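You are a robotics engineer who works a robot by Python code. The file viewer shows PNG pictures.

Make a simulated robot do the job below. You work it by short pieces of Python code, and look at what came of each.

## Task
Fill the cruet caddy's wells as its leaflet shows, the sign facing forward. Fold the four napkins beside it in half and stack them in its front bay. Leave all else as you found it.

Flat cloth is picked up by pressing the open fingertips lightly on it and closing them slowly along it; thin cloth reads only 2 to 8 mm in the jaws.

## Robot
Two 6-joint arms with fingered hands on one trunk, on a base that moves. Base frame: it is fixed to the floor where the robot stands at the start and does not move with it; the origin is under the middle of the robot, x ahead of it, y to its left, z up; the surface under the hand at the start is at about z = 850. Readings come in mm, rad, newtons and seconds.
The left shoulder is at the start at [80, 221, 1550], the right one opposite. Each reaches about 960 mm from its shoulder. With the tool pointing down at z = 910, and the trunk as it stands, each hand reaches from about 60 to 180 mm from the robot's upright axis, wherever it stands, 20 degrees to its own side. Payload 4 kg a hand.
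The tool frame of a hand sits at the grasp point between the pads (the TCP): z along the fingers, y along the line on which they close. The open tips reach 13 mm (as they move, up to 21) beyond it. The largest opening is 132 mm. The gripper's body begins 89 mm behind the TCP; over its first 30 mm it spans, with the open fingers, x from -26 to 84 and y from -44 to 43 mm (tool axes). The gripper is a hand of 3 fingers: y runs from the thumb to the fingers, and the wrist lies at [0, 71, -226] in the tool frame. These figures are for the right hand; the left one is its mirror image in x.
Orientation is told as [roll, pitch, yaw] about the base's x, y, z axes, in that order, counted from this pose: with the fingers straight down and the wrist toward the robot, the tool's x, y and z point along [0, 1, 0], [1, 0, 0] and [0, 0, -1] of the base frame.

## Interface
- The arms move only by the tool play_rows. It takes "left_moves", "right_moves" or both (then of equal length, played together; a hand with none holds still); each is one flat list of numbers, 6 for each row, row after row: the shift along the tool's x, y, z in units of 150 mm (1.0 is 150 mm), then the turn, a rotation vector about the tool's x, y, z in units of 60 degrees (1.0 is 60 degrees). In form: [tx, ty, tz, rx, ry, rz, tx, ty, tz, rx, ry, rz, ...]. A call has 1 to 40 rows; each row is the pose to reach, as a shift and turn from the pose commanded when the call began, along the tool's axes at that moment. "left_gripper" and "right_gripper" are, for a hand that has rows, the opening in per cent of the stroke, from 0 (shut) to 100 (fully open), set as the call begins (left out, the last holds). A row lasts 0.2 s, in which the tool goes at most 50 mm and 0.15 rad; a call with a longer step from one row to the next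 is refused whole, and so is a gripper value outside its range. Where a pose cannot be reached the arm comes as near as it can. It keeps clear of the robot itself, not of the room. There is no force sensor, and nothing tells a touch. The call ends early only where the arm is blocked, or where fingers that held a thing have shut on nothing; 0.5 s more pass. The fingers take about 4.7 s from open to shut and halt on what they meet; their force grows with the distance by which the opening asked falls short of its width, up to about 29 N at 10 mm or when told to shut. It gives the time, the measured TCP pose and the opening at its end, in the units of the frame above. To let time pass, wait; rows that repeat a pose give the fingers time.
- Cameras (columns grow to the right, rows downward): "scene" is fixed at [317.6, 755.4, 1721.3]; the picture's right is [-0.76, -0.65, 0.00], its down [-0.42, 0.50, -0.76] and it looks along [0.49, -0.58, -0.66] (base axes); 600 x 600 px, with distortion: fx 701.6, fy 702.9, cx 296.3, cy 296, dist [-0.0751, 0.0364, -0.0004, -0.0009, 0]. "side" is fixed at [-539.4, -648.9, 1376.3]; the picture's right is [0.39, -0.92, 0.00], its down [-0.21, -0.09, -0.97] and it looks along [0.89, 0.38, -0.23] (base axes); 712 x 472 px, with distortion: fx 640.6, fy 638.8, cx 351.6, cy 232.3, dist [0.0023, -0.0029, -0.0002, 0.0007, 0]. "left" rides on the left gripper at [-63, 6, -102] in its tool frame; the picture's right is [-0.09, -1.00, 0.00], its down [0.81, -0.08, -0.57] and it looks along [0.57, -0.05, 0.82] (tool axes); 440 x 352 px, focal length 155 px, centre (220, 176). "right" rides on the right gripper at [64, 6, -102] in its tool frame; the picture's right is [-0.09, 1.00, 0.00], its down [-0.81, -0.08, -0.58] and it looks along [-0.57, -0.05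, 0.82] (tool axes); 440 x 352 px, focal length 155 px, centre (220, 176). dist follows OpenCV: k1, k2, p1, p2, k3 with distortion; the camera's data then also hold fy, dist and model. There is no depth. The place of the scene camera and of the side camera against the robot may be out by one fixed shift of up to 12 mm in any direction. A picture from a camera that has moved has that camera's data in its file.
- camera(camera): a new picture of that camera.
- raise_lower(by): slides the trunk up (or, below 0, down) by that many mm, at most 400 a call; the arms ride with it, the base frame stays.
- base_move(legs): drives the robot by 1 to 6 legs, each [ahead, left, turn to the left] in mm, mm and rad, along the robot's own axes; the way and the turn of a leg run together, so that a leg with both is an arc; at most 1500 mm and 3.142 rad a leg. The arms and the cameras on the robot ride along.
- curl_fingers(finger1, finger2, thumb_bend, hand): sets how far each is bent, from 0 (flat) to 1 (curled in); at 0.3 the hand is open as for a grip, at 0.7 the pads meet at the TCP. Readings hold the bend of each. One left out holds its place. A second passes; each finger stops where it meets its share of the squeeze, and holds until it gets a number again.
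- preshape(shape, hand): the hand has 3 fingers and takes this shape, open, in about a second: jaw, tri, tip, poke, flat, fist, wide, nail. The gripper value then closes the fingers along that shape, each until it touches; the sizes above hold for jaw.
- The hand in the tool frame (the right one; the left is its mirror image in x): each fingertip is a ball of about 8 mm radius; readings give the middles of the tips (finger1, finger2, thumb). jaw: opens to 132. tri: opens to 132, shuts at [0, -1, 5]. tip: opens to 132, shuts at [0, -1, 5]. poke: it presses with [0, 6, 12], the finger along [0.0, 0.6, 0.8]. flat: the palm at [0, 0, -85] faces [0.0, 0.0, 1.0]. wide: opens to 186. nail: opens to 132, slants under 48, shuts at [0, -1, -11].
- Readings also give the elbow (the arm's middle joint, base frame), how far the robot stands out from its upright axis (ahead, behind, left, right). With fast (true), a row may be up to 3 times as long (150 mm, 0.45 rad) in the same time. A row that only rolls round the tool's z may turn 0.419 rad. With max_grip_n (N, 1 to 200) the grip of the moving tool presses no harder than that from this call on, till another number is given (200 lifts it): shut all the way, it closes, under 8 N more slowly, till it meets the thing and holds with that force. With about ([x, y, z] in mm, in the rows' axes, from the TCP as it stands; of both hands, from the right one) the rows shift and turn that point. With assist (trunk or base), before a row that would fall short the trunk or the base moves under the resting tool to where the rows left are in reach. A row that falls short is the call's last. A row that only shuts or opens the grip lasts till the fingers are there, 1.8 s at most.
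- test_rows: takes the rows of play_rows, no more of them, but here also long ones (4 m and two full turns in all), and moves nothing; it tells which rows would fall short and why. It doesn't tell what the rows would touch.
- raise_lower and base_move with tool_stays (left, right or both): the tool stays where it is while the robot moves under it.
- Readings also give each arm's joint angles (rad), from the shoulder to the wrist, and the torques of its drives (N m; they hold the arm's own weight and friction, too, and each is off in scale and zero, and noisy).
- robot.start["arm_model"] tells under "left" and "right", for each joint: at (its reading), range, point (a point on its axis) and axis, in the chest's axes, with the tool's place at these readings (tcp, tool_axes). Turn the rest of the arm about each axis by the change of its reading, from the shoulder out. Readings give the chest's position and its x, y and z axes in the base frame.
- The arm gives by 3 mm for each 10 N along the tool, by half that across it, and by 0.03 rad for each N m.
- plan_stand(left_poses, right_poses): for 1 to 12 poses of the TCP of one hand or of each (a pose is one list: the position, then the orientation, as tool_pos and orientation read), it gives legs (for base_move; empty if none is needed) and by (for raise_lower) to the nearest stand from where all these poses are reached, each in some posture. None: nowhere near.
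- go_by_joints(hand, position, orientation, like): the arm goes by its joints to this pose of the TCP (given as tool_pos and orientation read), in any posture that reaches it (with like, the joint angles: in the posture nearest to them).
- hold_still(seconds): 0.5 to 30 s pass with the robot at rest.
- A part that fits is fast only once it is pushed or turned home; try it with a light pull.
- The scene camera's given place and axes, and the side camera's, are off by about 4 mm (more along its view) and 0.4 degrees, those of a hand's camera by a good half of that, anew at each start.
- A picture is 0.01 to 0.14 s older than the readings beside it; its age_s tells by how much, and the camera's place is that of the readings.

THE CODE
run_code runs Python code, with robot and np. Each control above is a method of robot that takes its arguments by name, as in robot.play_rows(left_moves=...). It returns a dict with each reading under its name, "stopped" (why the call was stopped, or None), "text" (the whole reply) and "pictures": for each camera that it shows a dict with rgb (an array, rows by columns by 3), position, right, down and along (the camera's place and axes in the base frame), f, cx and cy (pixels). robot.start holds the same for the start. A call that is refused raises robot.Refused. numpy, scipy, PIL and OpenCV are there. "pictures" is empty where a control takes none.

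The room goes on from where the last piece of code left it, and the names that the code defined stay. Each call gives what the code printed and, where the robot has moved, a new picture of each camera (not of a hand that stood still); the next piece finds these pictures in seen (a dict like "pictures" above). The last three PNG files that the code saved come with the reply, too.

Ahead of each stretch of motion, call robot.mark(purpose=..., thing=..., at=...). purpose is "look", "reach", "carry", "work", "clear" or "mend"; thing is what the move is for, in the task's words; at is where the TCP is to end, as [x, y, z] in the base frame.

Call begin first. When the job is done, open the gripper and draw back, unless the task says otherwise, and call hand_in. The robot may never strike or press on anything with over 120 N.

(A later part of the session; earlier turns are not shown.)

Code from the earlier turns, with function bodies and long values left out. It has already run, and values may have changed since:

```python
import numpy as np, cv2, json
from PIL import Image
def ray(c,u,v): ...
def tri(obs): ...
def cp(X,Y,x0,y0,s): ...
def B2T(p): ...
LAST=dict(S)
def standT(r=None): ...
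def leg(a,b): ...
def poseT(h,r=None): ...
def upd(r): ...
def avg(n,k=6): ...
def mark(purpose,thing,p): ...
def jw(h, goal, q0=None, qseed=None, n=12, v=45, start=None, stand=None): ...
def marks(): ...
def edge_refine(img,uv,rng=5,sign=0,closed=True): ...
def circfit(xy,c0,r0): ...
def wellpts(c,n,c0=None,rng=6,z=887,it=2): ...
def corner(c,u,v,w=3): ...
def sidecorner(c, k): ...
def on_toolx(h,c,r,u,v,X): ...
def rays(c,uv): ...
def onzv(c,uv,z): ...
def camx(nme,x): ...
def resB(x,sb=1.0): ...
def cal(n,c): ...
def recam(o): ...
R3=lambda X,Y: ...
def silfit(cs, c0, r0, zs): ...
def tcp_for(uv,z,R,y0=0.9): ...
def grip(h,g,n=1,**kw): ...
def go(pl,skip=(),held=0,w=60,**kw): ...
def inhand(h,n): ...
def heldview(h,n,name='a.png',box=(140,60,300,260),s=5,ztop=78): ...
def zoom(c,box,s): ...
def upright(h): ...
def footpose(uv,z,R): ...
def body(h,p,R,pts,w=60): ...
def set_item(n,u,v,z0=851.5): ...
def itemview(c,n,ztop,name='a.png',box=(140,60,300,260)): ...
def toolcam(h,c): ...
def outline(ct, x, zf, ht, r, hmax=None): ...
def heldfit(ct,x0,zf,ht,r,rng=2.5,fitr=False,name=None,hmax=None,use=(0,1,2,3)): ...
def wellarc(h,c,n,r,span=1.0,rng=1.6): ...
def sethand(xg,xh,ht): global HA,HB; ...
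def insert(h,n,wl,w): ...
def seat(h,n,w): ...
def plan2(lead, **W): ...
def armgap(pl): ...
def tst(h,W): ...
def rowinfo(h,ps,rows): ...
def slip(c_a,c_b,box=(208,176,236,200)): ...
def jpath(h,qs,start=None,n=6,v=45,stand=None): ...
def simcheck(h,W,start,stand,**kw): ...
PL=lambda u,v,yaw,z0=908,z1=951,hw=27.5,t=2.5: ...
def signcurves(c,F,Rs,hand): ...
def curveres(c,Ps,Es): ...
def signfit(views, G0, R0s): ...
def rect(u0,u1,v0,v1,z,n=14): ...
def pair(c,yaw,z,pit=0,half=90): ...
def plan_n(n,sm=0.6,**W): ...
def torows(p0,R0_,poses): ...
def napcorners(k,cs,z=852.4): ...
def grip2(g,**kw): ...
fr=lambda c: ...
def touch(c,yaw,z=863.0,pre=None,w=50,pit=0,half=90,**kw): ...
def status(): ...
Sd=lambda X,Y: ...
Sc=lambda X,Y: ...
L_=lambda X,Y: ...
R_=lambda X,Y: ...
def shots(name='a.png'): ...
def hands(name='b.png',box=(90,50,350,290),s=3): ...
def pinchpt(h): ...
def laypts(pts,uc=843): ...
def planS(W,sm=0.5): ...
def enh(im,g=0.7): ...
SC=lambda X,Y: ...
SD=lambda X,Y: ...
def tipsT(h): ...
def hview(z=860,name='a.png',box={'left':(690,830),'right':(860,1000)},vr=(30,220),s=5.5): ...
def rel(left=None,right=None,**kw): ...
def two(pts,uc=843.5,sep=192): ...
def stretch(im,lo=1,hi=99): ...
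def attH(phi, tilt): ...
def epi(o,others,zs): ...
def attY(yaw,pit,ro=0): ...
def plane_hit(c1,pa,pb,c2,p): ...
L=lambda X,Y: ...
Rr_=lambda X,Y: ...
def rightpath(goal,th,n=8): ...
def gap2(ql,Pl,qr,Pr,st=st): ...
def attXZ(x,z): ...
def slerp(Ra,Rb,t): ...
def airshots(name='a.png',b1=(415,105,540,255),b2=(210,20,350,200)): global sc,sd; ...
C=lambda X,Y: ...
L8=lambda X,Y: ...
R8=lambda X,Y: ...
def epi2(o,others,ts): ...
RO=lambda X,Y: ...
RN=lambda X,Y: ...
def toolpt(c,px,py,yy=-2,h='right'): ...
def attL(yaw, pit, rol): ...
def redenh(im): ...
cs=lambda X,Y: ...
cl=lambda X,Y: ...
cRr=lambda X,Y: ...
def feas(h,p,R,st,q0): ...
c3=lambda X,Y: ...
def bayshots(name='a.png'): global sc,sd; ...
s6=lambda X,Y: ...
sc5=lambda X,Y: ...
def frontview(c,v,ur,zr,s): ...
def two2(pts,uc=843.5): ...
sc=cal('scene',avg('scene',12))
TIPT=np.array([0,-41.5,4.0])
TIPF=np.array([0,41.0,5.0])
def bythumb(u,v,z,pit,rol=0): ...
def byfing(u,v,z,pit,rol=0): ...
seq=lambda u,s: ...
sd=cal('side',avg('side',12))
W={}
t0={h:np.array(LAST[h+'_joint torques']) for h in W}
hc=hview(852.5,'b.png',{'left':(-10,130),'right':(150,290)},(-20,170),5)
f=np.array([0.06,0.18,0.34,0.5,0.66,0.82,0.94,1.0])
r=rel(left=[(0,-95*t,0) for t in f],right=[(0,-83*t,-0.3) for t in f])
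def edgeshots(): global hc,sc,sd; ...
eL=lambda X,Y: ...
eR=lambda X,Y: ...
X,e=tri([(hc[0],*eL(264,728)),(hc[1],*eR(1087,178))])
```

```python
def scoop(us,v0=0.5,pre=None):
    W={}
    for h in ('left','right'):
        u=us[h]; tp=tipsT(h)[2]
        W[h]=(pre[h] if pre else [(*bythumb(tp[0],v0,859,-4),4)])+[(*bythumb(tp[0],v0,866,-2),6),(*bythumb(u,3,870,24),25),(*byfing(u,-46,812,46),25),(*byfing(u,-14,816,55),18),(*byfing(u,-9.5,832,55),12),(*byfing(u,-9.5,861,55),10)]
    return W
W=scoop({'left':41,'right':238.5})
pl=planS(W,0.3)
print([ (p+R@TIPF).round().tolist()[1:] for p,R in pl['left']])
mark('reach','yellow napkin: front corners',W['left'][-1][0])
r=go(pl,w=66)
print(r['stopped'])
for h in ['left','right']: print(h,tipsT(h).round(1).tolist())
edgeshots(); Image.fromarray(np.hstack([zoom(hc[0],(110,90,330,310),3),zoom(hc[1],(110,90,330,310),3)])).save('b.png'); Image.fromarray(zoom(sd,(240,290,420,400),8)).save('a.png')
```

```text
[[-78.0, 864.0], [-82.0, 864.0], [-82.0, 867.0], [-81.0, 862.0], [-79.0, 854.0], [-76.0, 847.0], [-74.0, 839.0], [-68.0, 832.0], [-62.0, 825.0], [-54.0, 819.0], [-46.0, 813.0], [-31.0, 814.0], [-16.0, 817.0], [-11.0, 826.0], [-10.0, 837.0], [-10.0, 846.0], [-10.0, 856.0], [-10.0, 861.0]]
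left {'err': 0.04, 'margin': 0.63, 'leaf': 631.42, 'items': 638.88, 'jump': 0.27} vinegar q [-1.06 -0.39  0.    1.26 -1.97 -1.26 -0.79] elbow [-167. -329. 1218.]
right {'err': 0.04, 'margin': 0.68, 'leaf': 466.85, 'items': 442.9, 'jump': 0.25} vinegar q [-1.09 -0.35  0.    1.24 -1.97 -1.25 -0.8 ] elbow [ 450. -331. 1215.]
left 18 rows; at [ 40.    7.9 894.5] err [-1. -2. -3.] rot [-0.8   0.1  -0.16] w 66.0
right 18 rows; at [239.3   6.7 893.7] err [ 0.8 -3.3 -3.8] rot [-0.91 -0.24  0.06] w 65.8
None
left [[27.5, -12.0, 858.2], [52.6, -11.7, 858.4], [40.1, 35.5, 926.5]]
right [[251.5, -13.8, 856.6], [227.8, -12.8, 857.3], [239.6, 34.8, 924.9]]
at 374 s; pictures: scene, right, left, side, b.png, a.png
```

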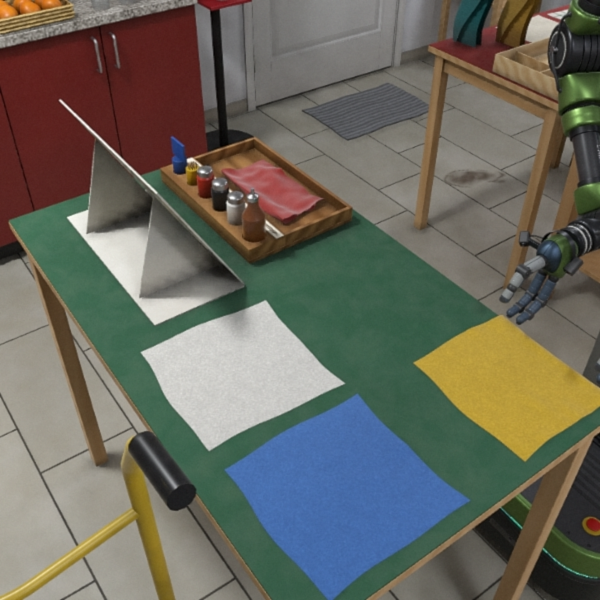

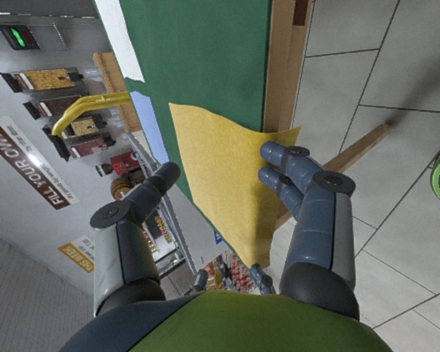

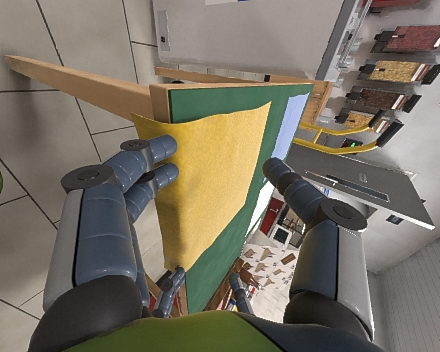

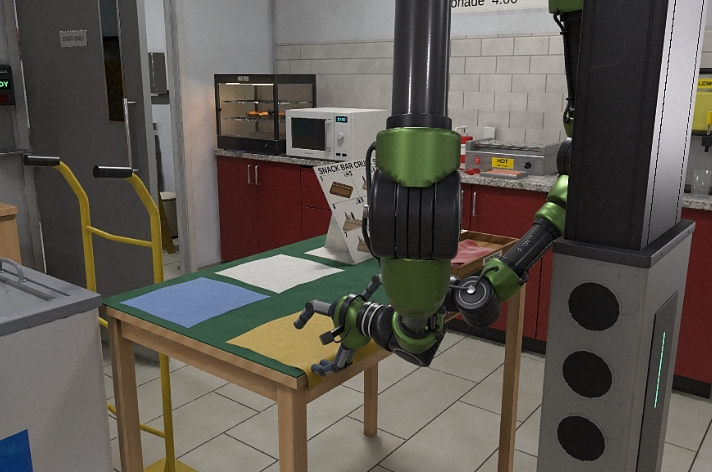

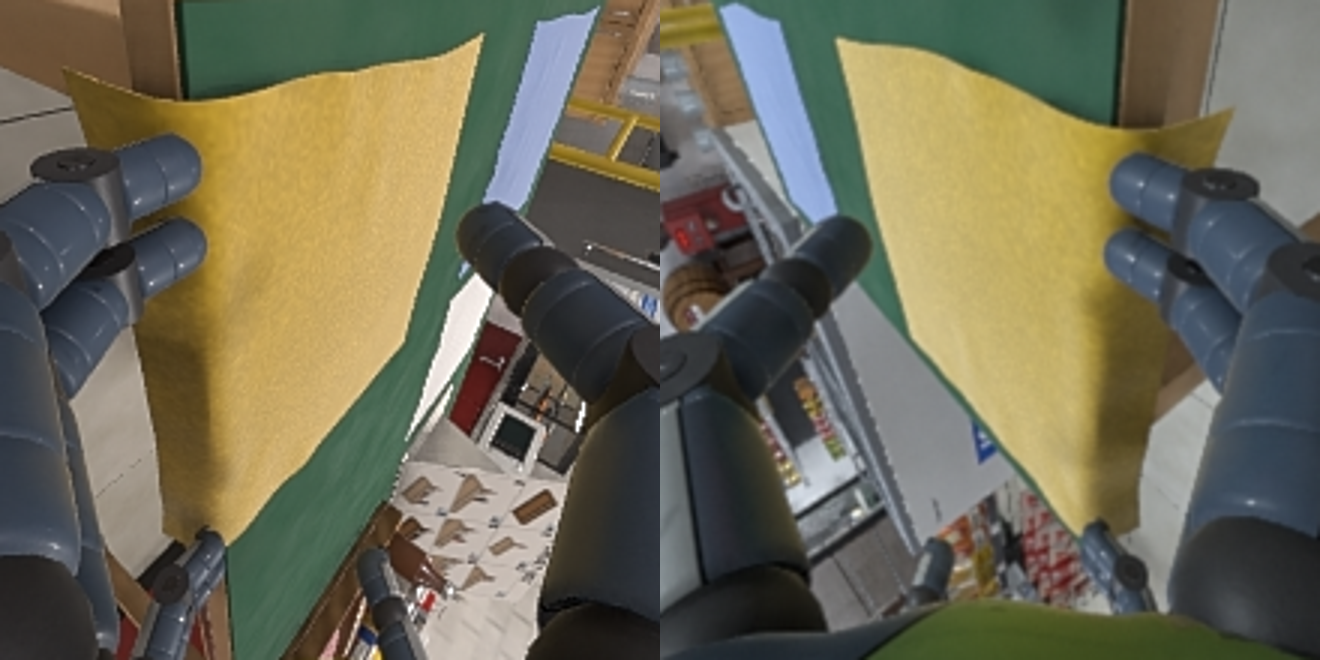

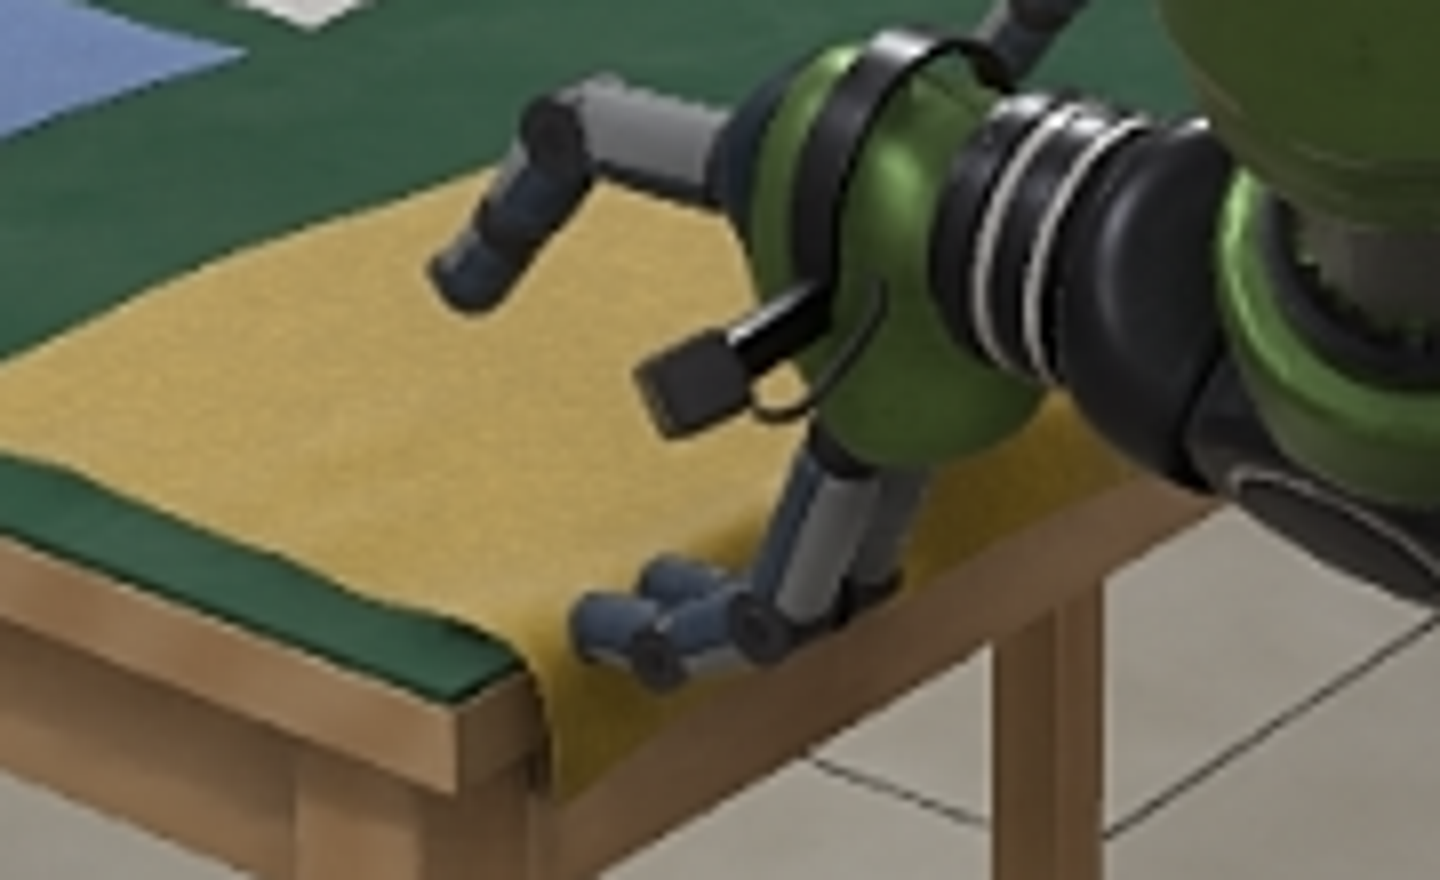

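```python
r=upd(robot.camera(camera='left'))
print([k for k in r.keys()][:8]); print(poseT('left')[0],poseT('right')[0])
hc=[cal(h,avg(h,10)) for h in ['left','right']]
Image.fromarray(np.hstack([zoom(hc[0],(100,70,200,170),7),zoom(hc[1],(230,70,330,170),7)])).save('a.png')
Image.fromarray(np.hstack([zoom(hc[0],(130,225,210,305),8),zoom(hc[1],(220,225,300,305),8)])).save('b.png')
k3=lambda X,Y:cp(X,Y,110,90,3)
X,e=tri([(hc[0],*k3(63,68)),(hc[1],*k3(1139-660,528))]); print('left corner',B2T(X).round(1),e)
X,e=tri([(hc[0],*k3(163,532)),(hc[1],*k3(1234-660,105))]); print('right corner',B2T(X).round(1),e)
s8=lambda X,Y:cp(X,Y,240,290,8)
X,e=tri([(hc[0],*k3(63,68)),(sd,*s8(561,807))]); print('left corner',B2T(X).round(1),e)
for c in hc: print(B2T(np.array(c['position'])))
```

```text
['stopped', 'text', 'taken', 'pictures']
[ 40.     7.88 894.5 ] [239.35   6.65 893.7 ]
left corner [ 13.2 -13.5 821.6] [0.4, 0.4]
right corner [263.  -15.5 819.3] [0.3, 0.3]
left corner [ 12.8 -13.6 822.2] [0.6, 0.6]
[-21.45 -77.4  948.46]
[309.09 -84.33 950.27]
at 374 s; pictures: a.png, b.png
```

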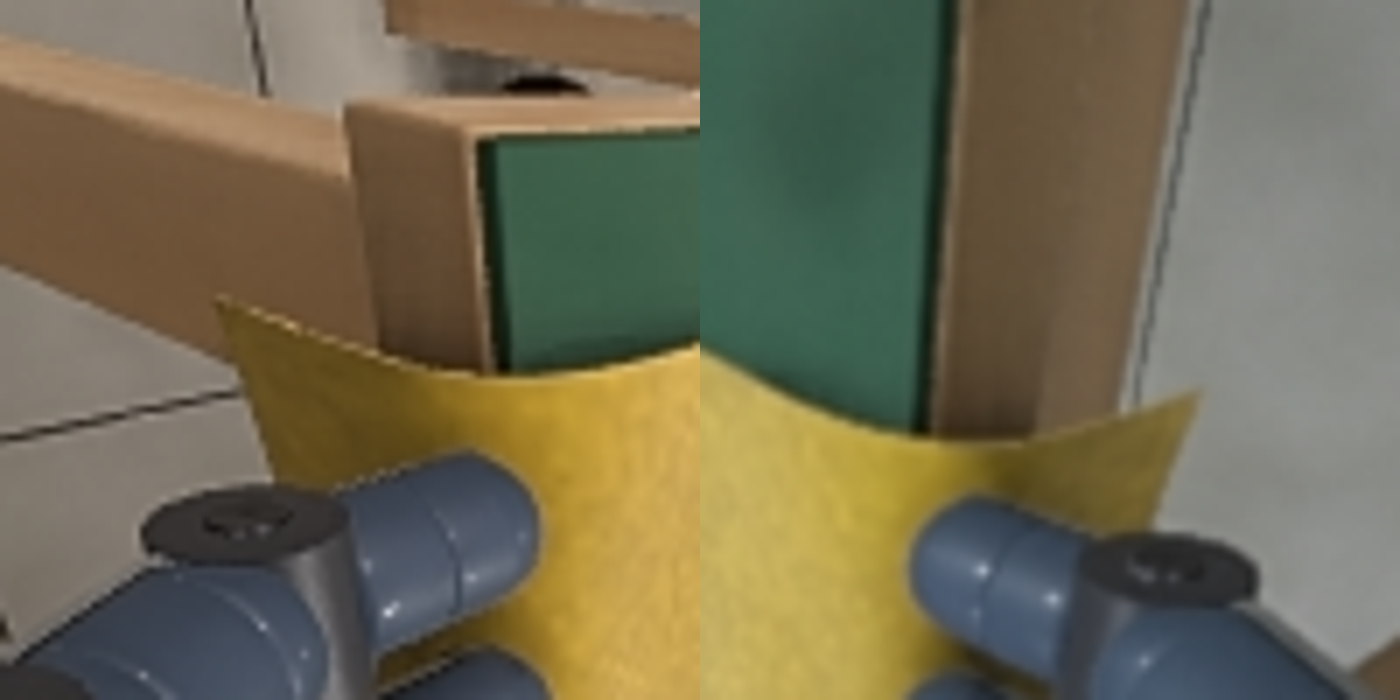

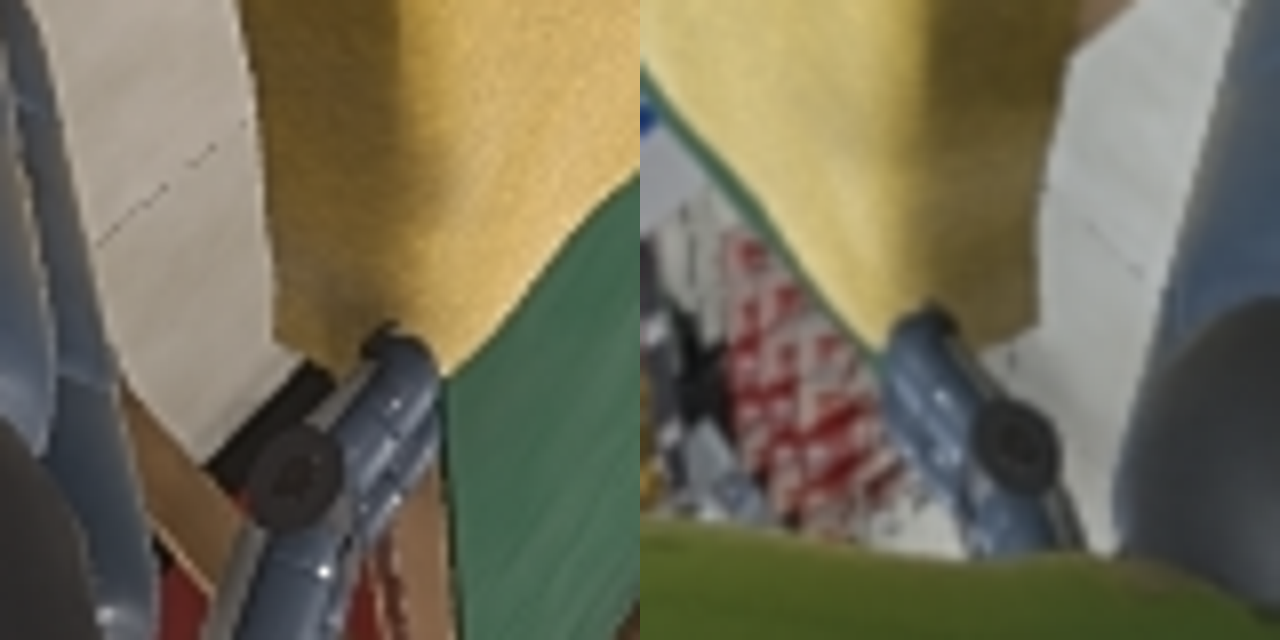

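```python
def onv(c,px,v):
    o,d=ray(c,*px); o2=B2T(o); d2=B2T(o+d)-o2; return o2+d2*(v-o2[1])/d2[1]
l7=lambda X,Y:cp(X,Y,100,70,7); r7=lambda X,Y:cp(X-700,Y,230,70,7)
for p in [(470,135),(490,370),(347,105),(380,350)]: print(onv(hc[0],l7(*p),2).round(1))
for p in [(962,10),(932,430),(1090,10),(1037,430)]: print('R',onv(hc[1],r7(*p),2).round(1))
sA=lambda X,Y:cp(X,Y,270,335,8)
print('leg front-left',plane_hit(sd,sA(183,430),sA(183,790),hc[0],l7(340,178)).round(1),plane_hit(sd,sA(183,430),sA(183,790),hc[0],l7(5,62)).round(1))
print('leg front-right',plane_hit(sd,sA(293,560),sA(293,790),hc[0],l7(225,358)).round(1),plane_hit(sd,sA(293,560),sA(293,790),hc[0],l7(5,262)).round(1))
print('apron bottom',plane_hit(sd,sA(293,552),sA(985,155),hc[1],r7(1185,10)).round(1),plane_hit(sd,sA(293,552),sA(985,155),hc[1],r7(1120,400)).round(1))
print('top corner',B2T(tri([(sd,*sA(218,430)),(hc[0],*l7(347,105))])[0]).round(1))
print(hc[0].keys()); c=robot.camera(camera='left')['pictures']['left']; print(B2T(np.array(c['position'])), poseT('left')[0]+poseT('left')[1]@[-63,6,-102])
```

```text
[ -5.7   2.  847. ]
[ 17.6   2.  846.7]
[ -5.8   2.  826.8]
[ 20.2   2.  826.1]
R [304.    2.  847.3]
R [261.3   2.  847.3]
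R [302.2   2.  826.2]
R [255.5   2.  826.1]
leg front-left [  8.9  26.2 785.2] [  4.6  25.1 685.9]
leg front-right [ 46.5  27.1 737.5] [ 49.   31.4 638. ]
apron bottom [298.1  29.2 762.9] [238.4  27.9 764.7]
top corner [ -6.3   0.3 829.8]
dict_keys(['position', 'right', 'down', 'along', 'f', 'cx', 'cy', 'age_s', 'rgb'])
[-23.34 -78.87 949.6 ] [-23.15 -78.18 949.41]
at 374 s; pictures: none, as the robot has not moved
```

```python
def onu(c,px,u):
    o,d=ray(c,*px); o2=B2T(o); d2=B2T(o+d)-o2; return o2+d2*(u-o2[0])/d2[0]
l8=lambda X,Y:cp(X,Y,130,225,8)
for nm,p,u in [('tip',(402,372),227),('nail',(385,325),227),('joint',(295,475),219),('mid',(245,620),227),('upper1',(425,390),227),('upper2',(350,490),227),('upper3',(305,600),227)]:
    print(nm,onu(hc[0],l8(*p),u).round(1))
for p,u in [((272,330),255),((268,250),235),((262,150),205),((248,30),175)]:
    print('hem',onv(hc[0],l8(*p),-13).round(1))
for p in [(230,350),(255,420),(275,480)]: print('hemL',onv(hc[0],l7(*p),-12.5).round(1))
for p in [(1185,440),(1165,490),(1152,525)]: print('hemR',onv(hc[1],r7(*p),-14).round(1))
```

```text
tip [227.  -13.3 857.8]
nail [227.   -9.6 849.2]
joint [219.  -36.9 858.8]
mid [227.  -53.1 865.8]
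upper1 [227.  -12.8 863.3]
upper2 [227.  -31.4 864.9]
upper3 [227.  -45.8 871.1]
hem [272.4 -13.  812.7]
hem [230.9 -13.  818.9]
hem [189.6 -13.  824.9]
hem [152.1 -13.  828.5]
hemL [ 19.5 -12.5 819. ]
hemL [ 27.1 -12.5 821.1]
hemL [ 34.  -12.5 822.7]
hemR [255.5 -14.  817.8]
hemR [249.6 -14.  820.2]
hemR [245.2 -14.  821.6]
at 374 s; pictures: none, as the robot has not moved
```

```python
def hook(u):
    return [(*byfing(u,-30,808,47),18),(*byfing(u,-12,805,46),14),(*byfing(u,9,806,46),12),(*byfing(u,9,813.5,46),6),(*byfing(u,-8,816,46),8),(*byfing(u,-9,830,46),9),(*byfing(u,-9,861,46),10)]
W={h:[(*byfing(u,-28,848,52),18)]+hook(u) for h,u in (('left',39),('right',239))}
pl=planS(W,0.25)
print([ (p+R@TIPF).round().tolist()[1:] for p,R in pl['left']]); print(min((p+R@TIPT)[2] for p,R in pl['left']))
mark('mend','yellow napkin: front corners',W['left'][-1][0])
r=go(pl,w=66)
print(r['stopped'])
for h in ['left','right']: print(h,tipsT(h).round(1).tolist())
def edgeshots():
    global sd,sc,hc
    sd=cal('side',avg('side',8)); hc=[cal(h,avg(h,6)) for h in ['left','right']]
    Image.fromarray(np.hstack([zoom(hc[0],(110,90,330,310),3),zoom(hc[1],(110,90,330,310),3)])).save('b.png')
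edgeshots(); Image.fromarray(zoom(sd,(240,290,420,400),8)).save('a.png')
```

```text
[[-22.0, 852.0], [-28.0, 839.0], [-29.0, 823.0], [-28.0, 808.0], [-16.0, 806.0], [-4.0, 805.0], [7.0, 806.0], [9.0, 811.0], [5.0, 814.0], [-3.0, 815.0], [-8.0, 818.0], [-9.0, 827.0], [-9.0, 836.0], [-9.0, 845.0], [-9.0, 855.0], [-9.0, 861.0]]
865.4152567536906
left {'err': 0.0, 'margin': 0.72, 'leaf': 618.43, 'items': 645.11, 'jump': 0.09} vinegar q [-0.92 -0.43  0.    1.41 -1.89 -1.02 -0.91] elbow [-173. -350. 1223.]
right {'err': 0.0, 'margin': 0.71, 'leaf': 446.35, 'items': 445.77, 'jump': 0.08} vinegar q [-0.98 -0.39  0.    1.38 -1.87 -1.03 -0.93] elbow [ 456. -348. 1218.]
left 16 rows; at [ 39.4  15.6 894.5] err [ 0.4 -0.3  0.5] rot [ 0.18 -0.08  0.19] w 66.0
right 16 rows; at [239.2  15.4 893.3] err [ 0.2 -0.5 -0.7] rot [0.12 0.2  0.08] w 65.8
None
left [[27.1, -9.3, 861.3], [52.2, -8.8, 861.6], [39.2, 47.4, 922.3]]
right [[251.1, -10.0, 859.3], [227.4, -8.9, 860.0], [239.6, 47.6, 920.3]]
at 378 s; pictures: scene, right, left, side, b.png, a.png
```

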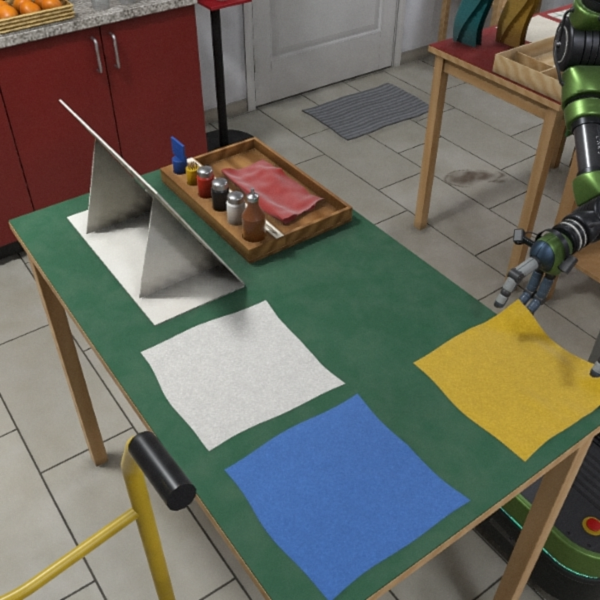

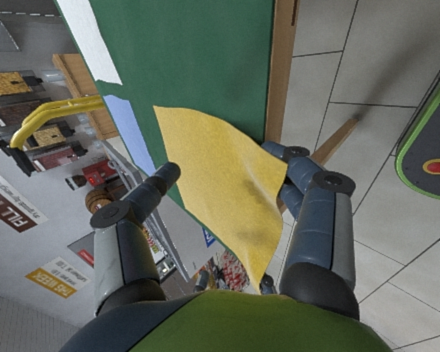

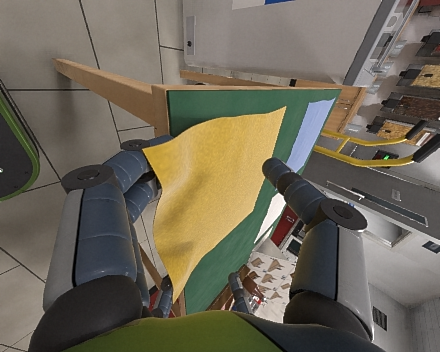

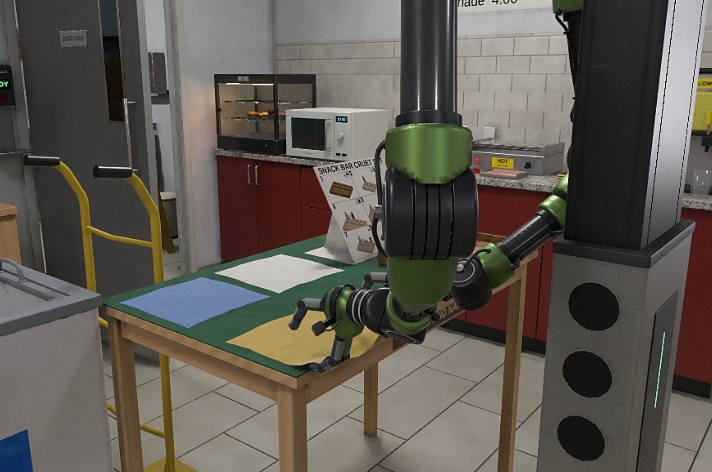

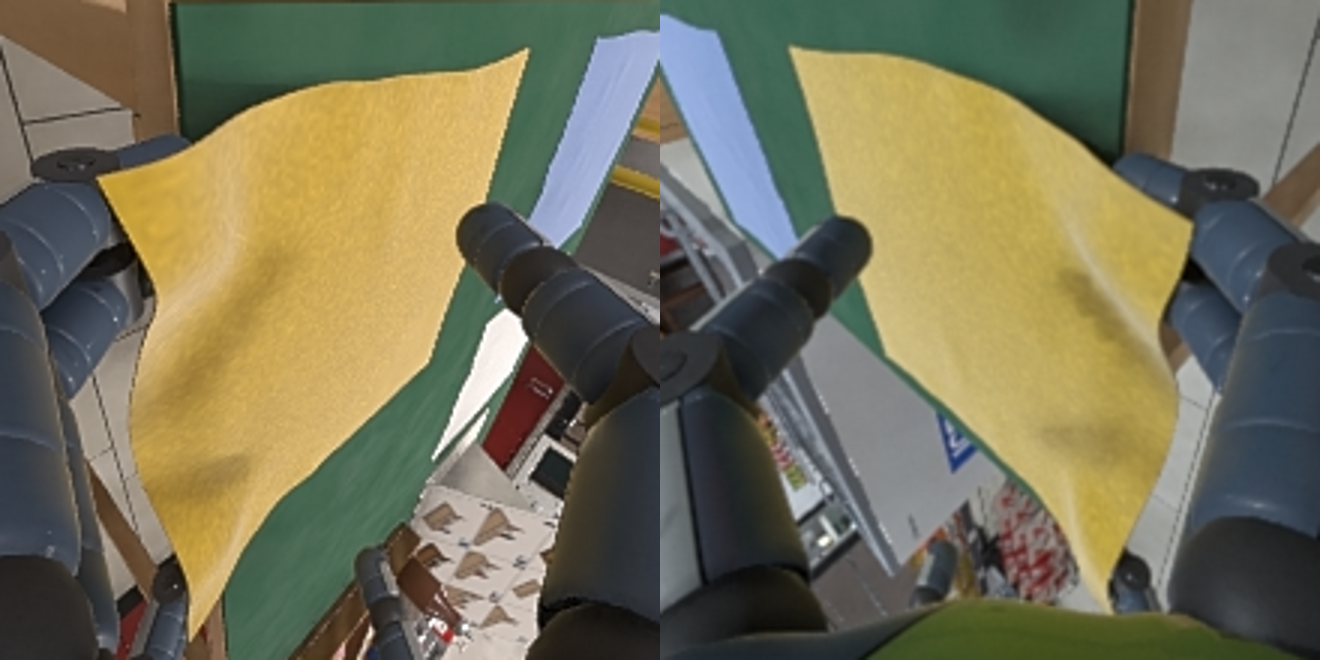

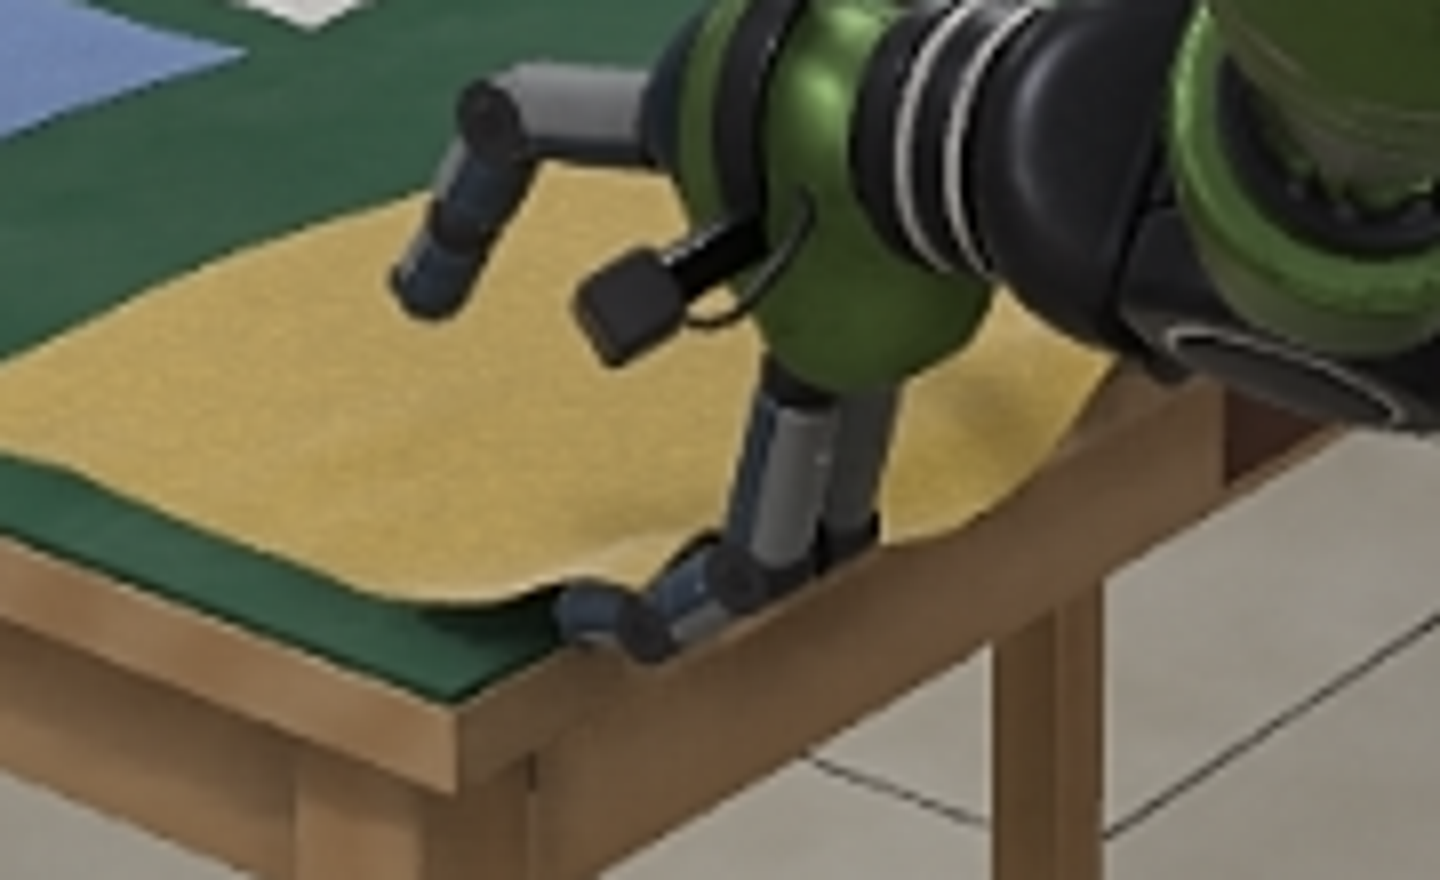

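```python
X,e=tri([(hc[0],*k3(97,178)),(hc[1],*k3(1113-660,617))]); print('left corner',B2T(X).round(1),e)
X,e=tri([(hc[0],*k3(192,642)),(hc[1],*k3(1190-660,224))]); print('right corner',B2T(X).round(1),e)
print('side L',onzv(hc[0],np.array([k3(150,165),k3(190,147)]),870.5).round(1),'side R',onzv(hc[1],np.array([k3(1150-660,197),k3(1113-660,168)]),868.5).round(1))
print('hem L',onzv(hc[0],np.array([k3(125,235),k3(155,295)]),871).round(1),'hem R',onzv(hc[1],np.array([k3(1183-660,270),k3(1160-660,320)]),869).round(1))
```

```text
left corner [ 20.  -30.3 875.8] [1.4, 1.4]
right corner [256.8 -33.5 879.7] [0.1, 0.1]
side L [[ 22.4 -18.7]
 [ 20.5  -8.8]] side R [[253.3 -18.3]
 [258.   -7.5]]
hem L [[ 36.8 -26.7]
 [ 56.3 -22.1]] hem R [[236.8 -29.4]
 [217.9 -25.7]]
at 378 s; pictures: none, as the robot has not moved
```

```python
mark('reach','yellow napkin: front corners',poseT('left')[0])
ds=[(0,-1.0*i,-0.4*i) for i in range(1,13)]
r=rel(left=ds,right=ds,left_gripper=0,right_gripper=0,max_grip_n=20)
print(r['stopped'])
edgeshots()
```

```text
left [ 39.1   3.5 889.7] w 0.0 tips [[-11.9, 5.1, 5.4], [12.0, 5.7, 6.7], [1.0, -4.4, 4.7]] tq [ 0.6  0.  -0.1  5.2 -0.7 -0.6 -0.1]
right [238.8   4.1 888.6] w 0.0 tips [[12.1, 4.8, 6.0], [-11.2, 5.4, 7.1], [-0.4, -5.4, 5.2]] tq [-0.7  1.4 -0.7  6.  -0.6 -0.6  0.1]
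None
at 388 s; pictures: scene, right, left, side, b.png
```

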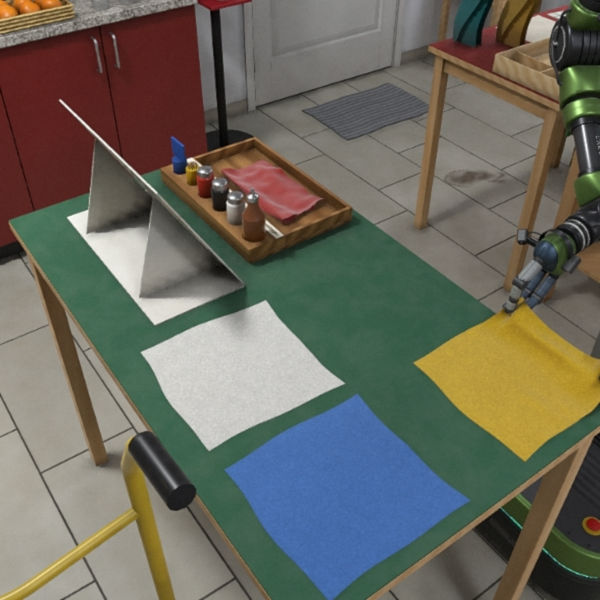

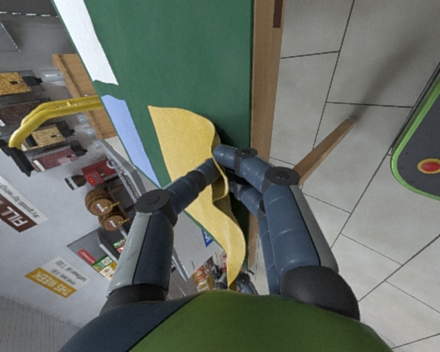

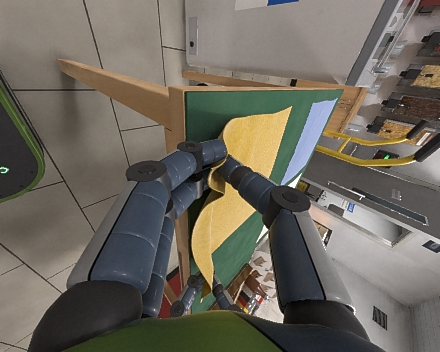

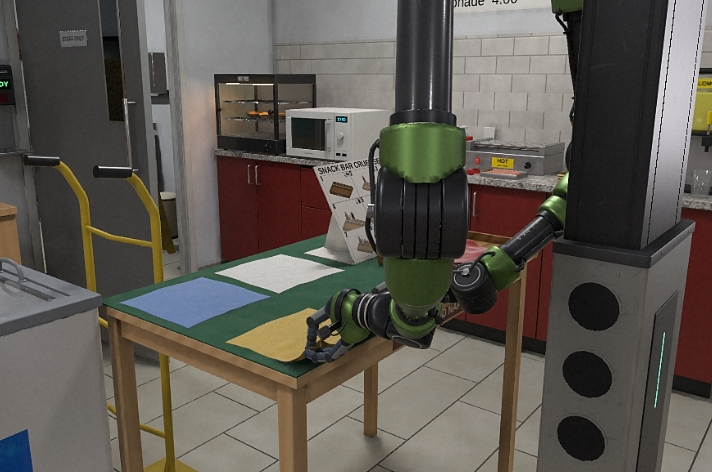

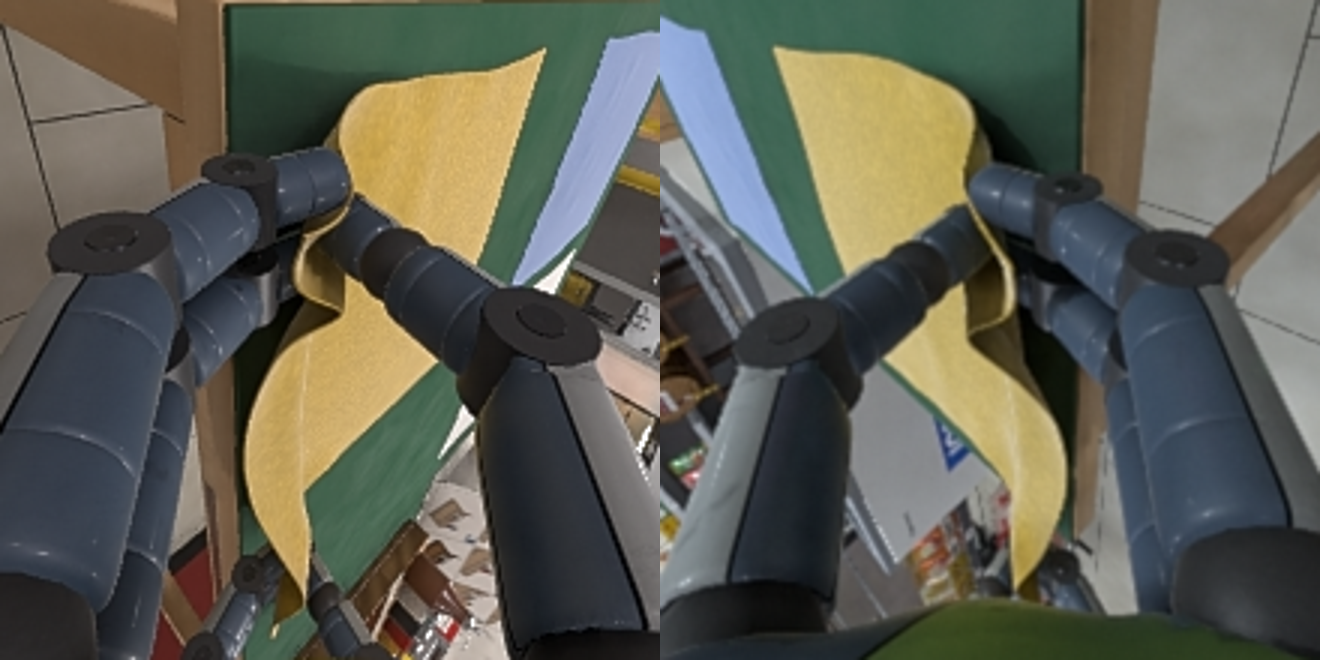

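```python
def liftW(uc,halves,vend=64):
    return two2([(18,935,40,0,halves[0],22),(50,1010,24,5,halves[1],28),(72,1085,8,11,halves[2],28),(vend,1135,0,14,halves[2],18)],uc)
W=liftW(139,(101.5,103.5,104.5))
mark('carry','yellow napkin',W['left'][-1][0])
r=go(planS(W),w=5)
print(r['stopped'],r['left_fingertips'],r['right_fingertips'],r['left_joint torques'],r['right_joint torques'])
hc=hands('b.png',(90,60,350,320),3)
sd=cal('side',avg('side',4)); Image.fromarray(zoom(sd,(220,120,420,370),4)).save('a.png')
```

```text
left {'err': 0.05, 'margin': 0.16, 'leaf': 637.25, 'items': 632.74, 'jump': 0.33} vinegar q [-0.52 -0.08  0.    2.21 -0.51 -1.58 -2.85] elbow [ -70. -272. 1203.]
right {'err': 0.04, 'margin': 0.18, 'leaf': 471.8, 'items': 449.17, 'jump': 0.32} vinegar q [-0.58 -0.04  0.    2.17 -0.52 -1.59 -2.82] elbow [ 356. -267. 1203.]
left 13 rows; at [  35.8   64.7 1135.6] err [1.3 0.7 0.6] rot [-0.   -0.13 -0.3 ] w 0.0
right 13 rows; at [ 242.1   63.9 1135.2] err [-1.4 -0.1  0.2] rot [-0.29  0.02  0.16] w 0.0
None [[-11.5, 3.6, 5.3], [12.0, 3.2, 5.6], [-0.2, -2.9, 5.3]] [[11.8, 3.9, 5.3], [-12.1, 2.4, 6.6], [-0.4, -5.4, 5.2]] [1.94, 7.51, -0.11, 6.09, -1.32, 0.03, -0.49] [-0.14, 8.52, -0.97, 6.6, -1.13, -0.02, -0.5]
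at 392 s; pictures: scene, right, left, side, b.png, a.png
```

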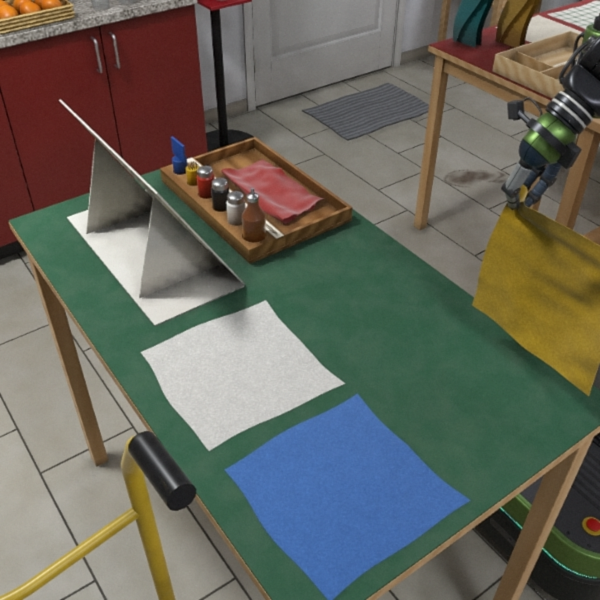

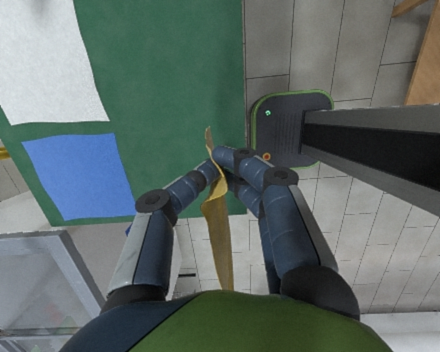

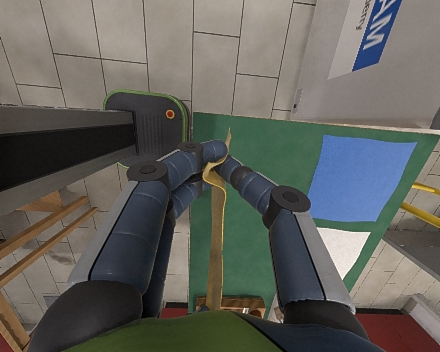

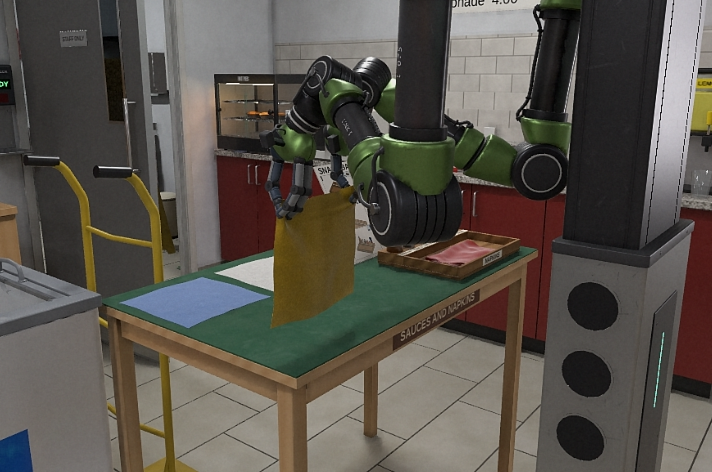

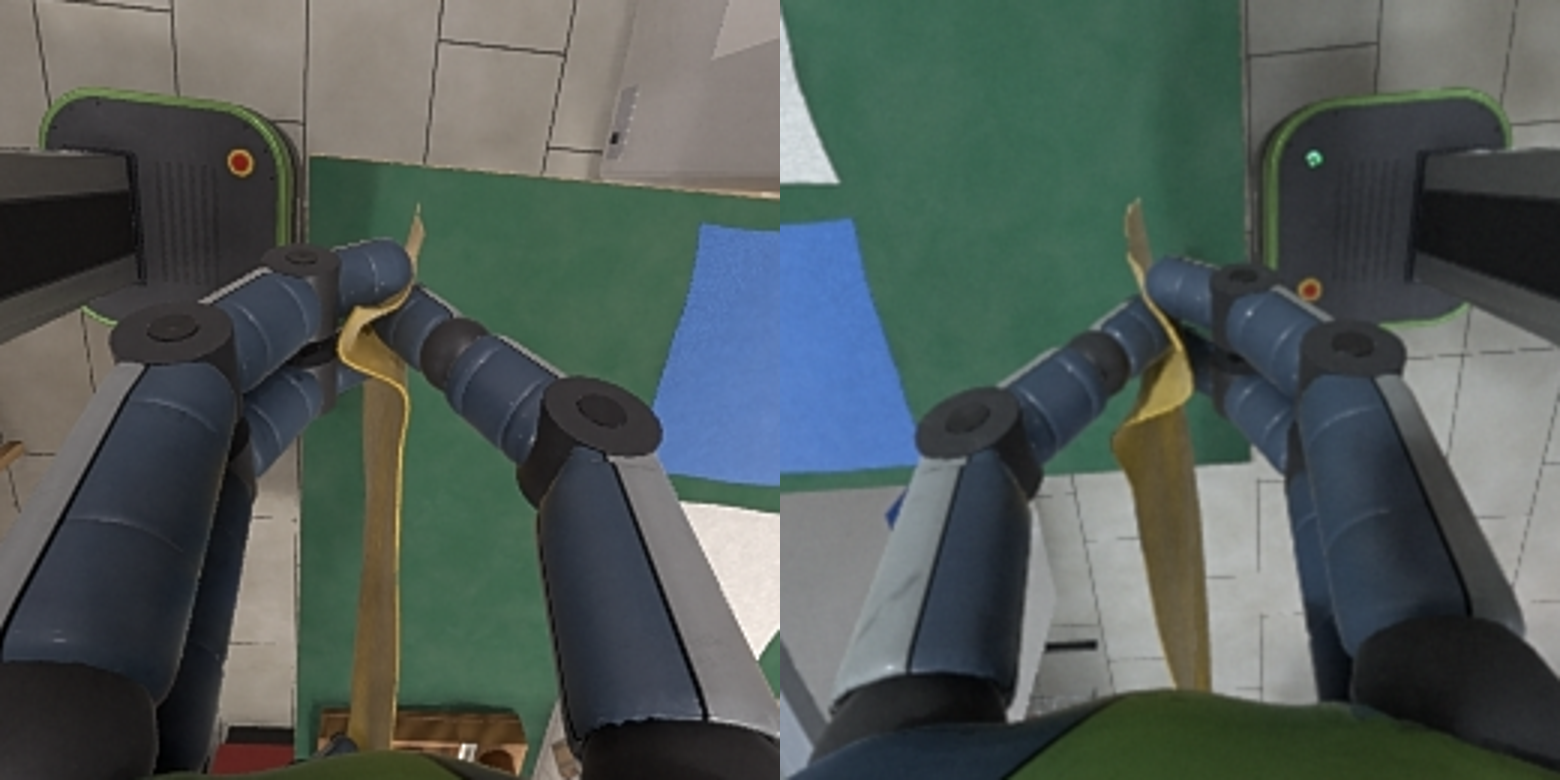

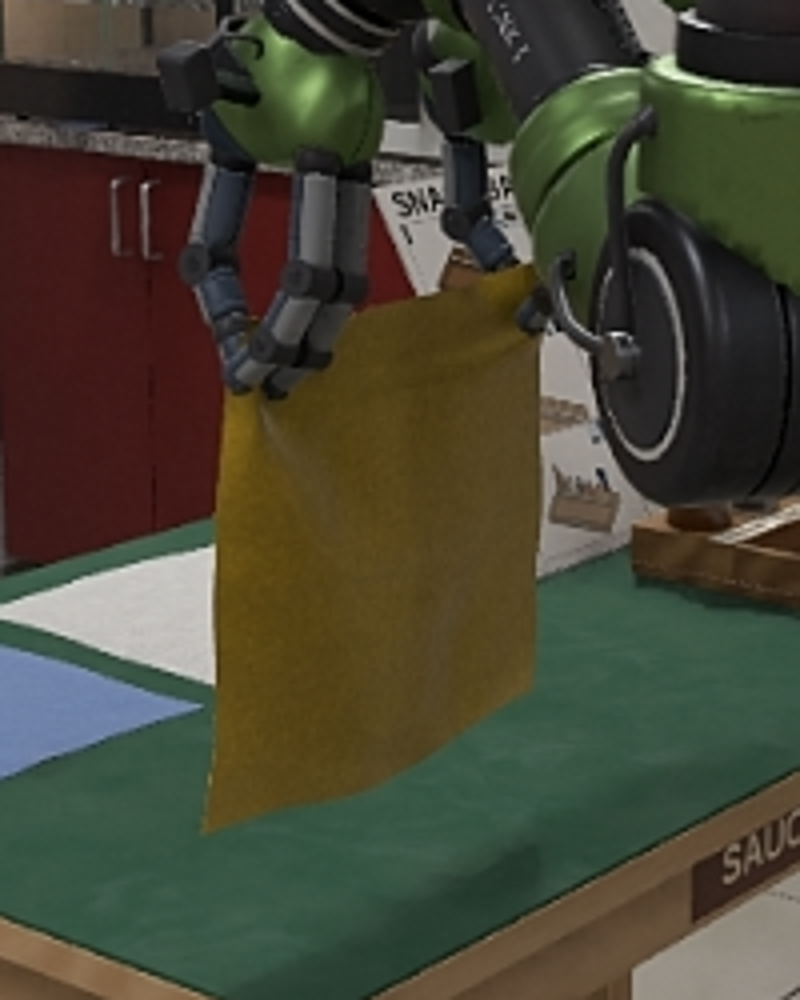

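```python
sc=cal('scene',avg('scene',4)); s4=lambda X,Y:cp(X,Y,220,120,4)
for a,b in [((590,392),(205,833)),((473,303),(533,688))]:
    X,e=tri([(sc,*a),(sd,*s4(*b))]); print(B2T(X).round(1),e)
mark('carry','yellow napkin',(736,62,1135))
r=upd(robot.base_move(legs=[leg(standT()[:3],(846,-370,89.5))]))
print(r['stopped'],standT(),poseT('left')[0],poseT('right')[0],r['left_width'],r['right_width'])
airshots('a.png',(405,125,540,275),(210,20,360,200)); hc=hands('b.png')
```

```text
[ 19.7  85.  915.7] [1.6, 1.6]
[266.2  84.3 918.8] [1.0, 1.0]
None (np.float64(845.006322285593), np.float64(-363.3241600793655), np.float64(90.81256987045182), 1579.1) [ 723.2    65.87 1135.6 ] [ 928.84   71.11 1135.9 ] 0.0 0.0
at 397 s; pictures: scene, right, left, side, a.png, b.png
```

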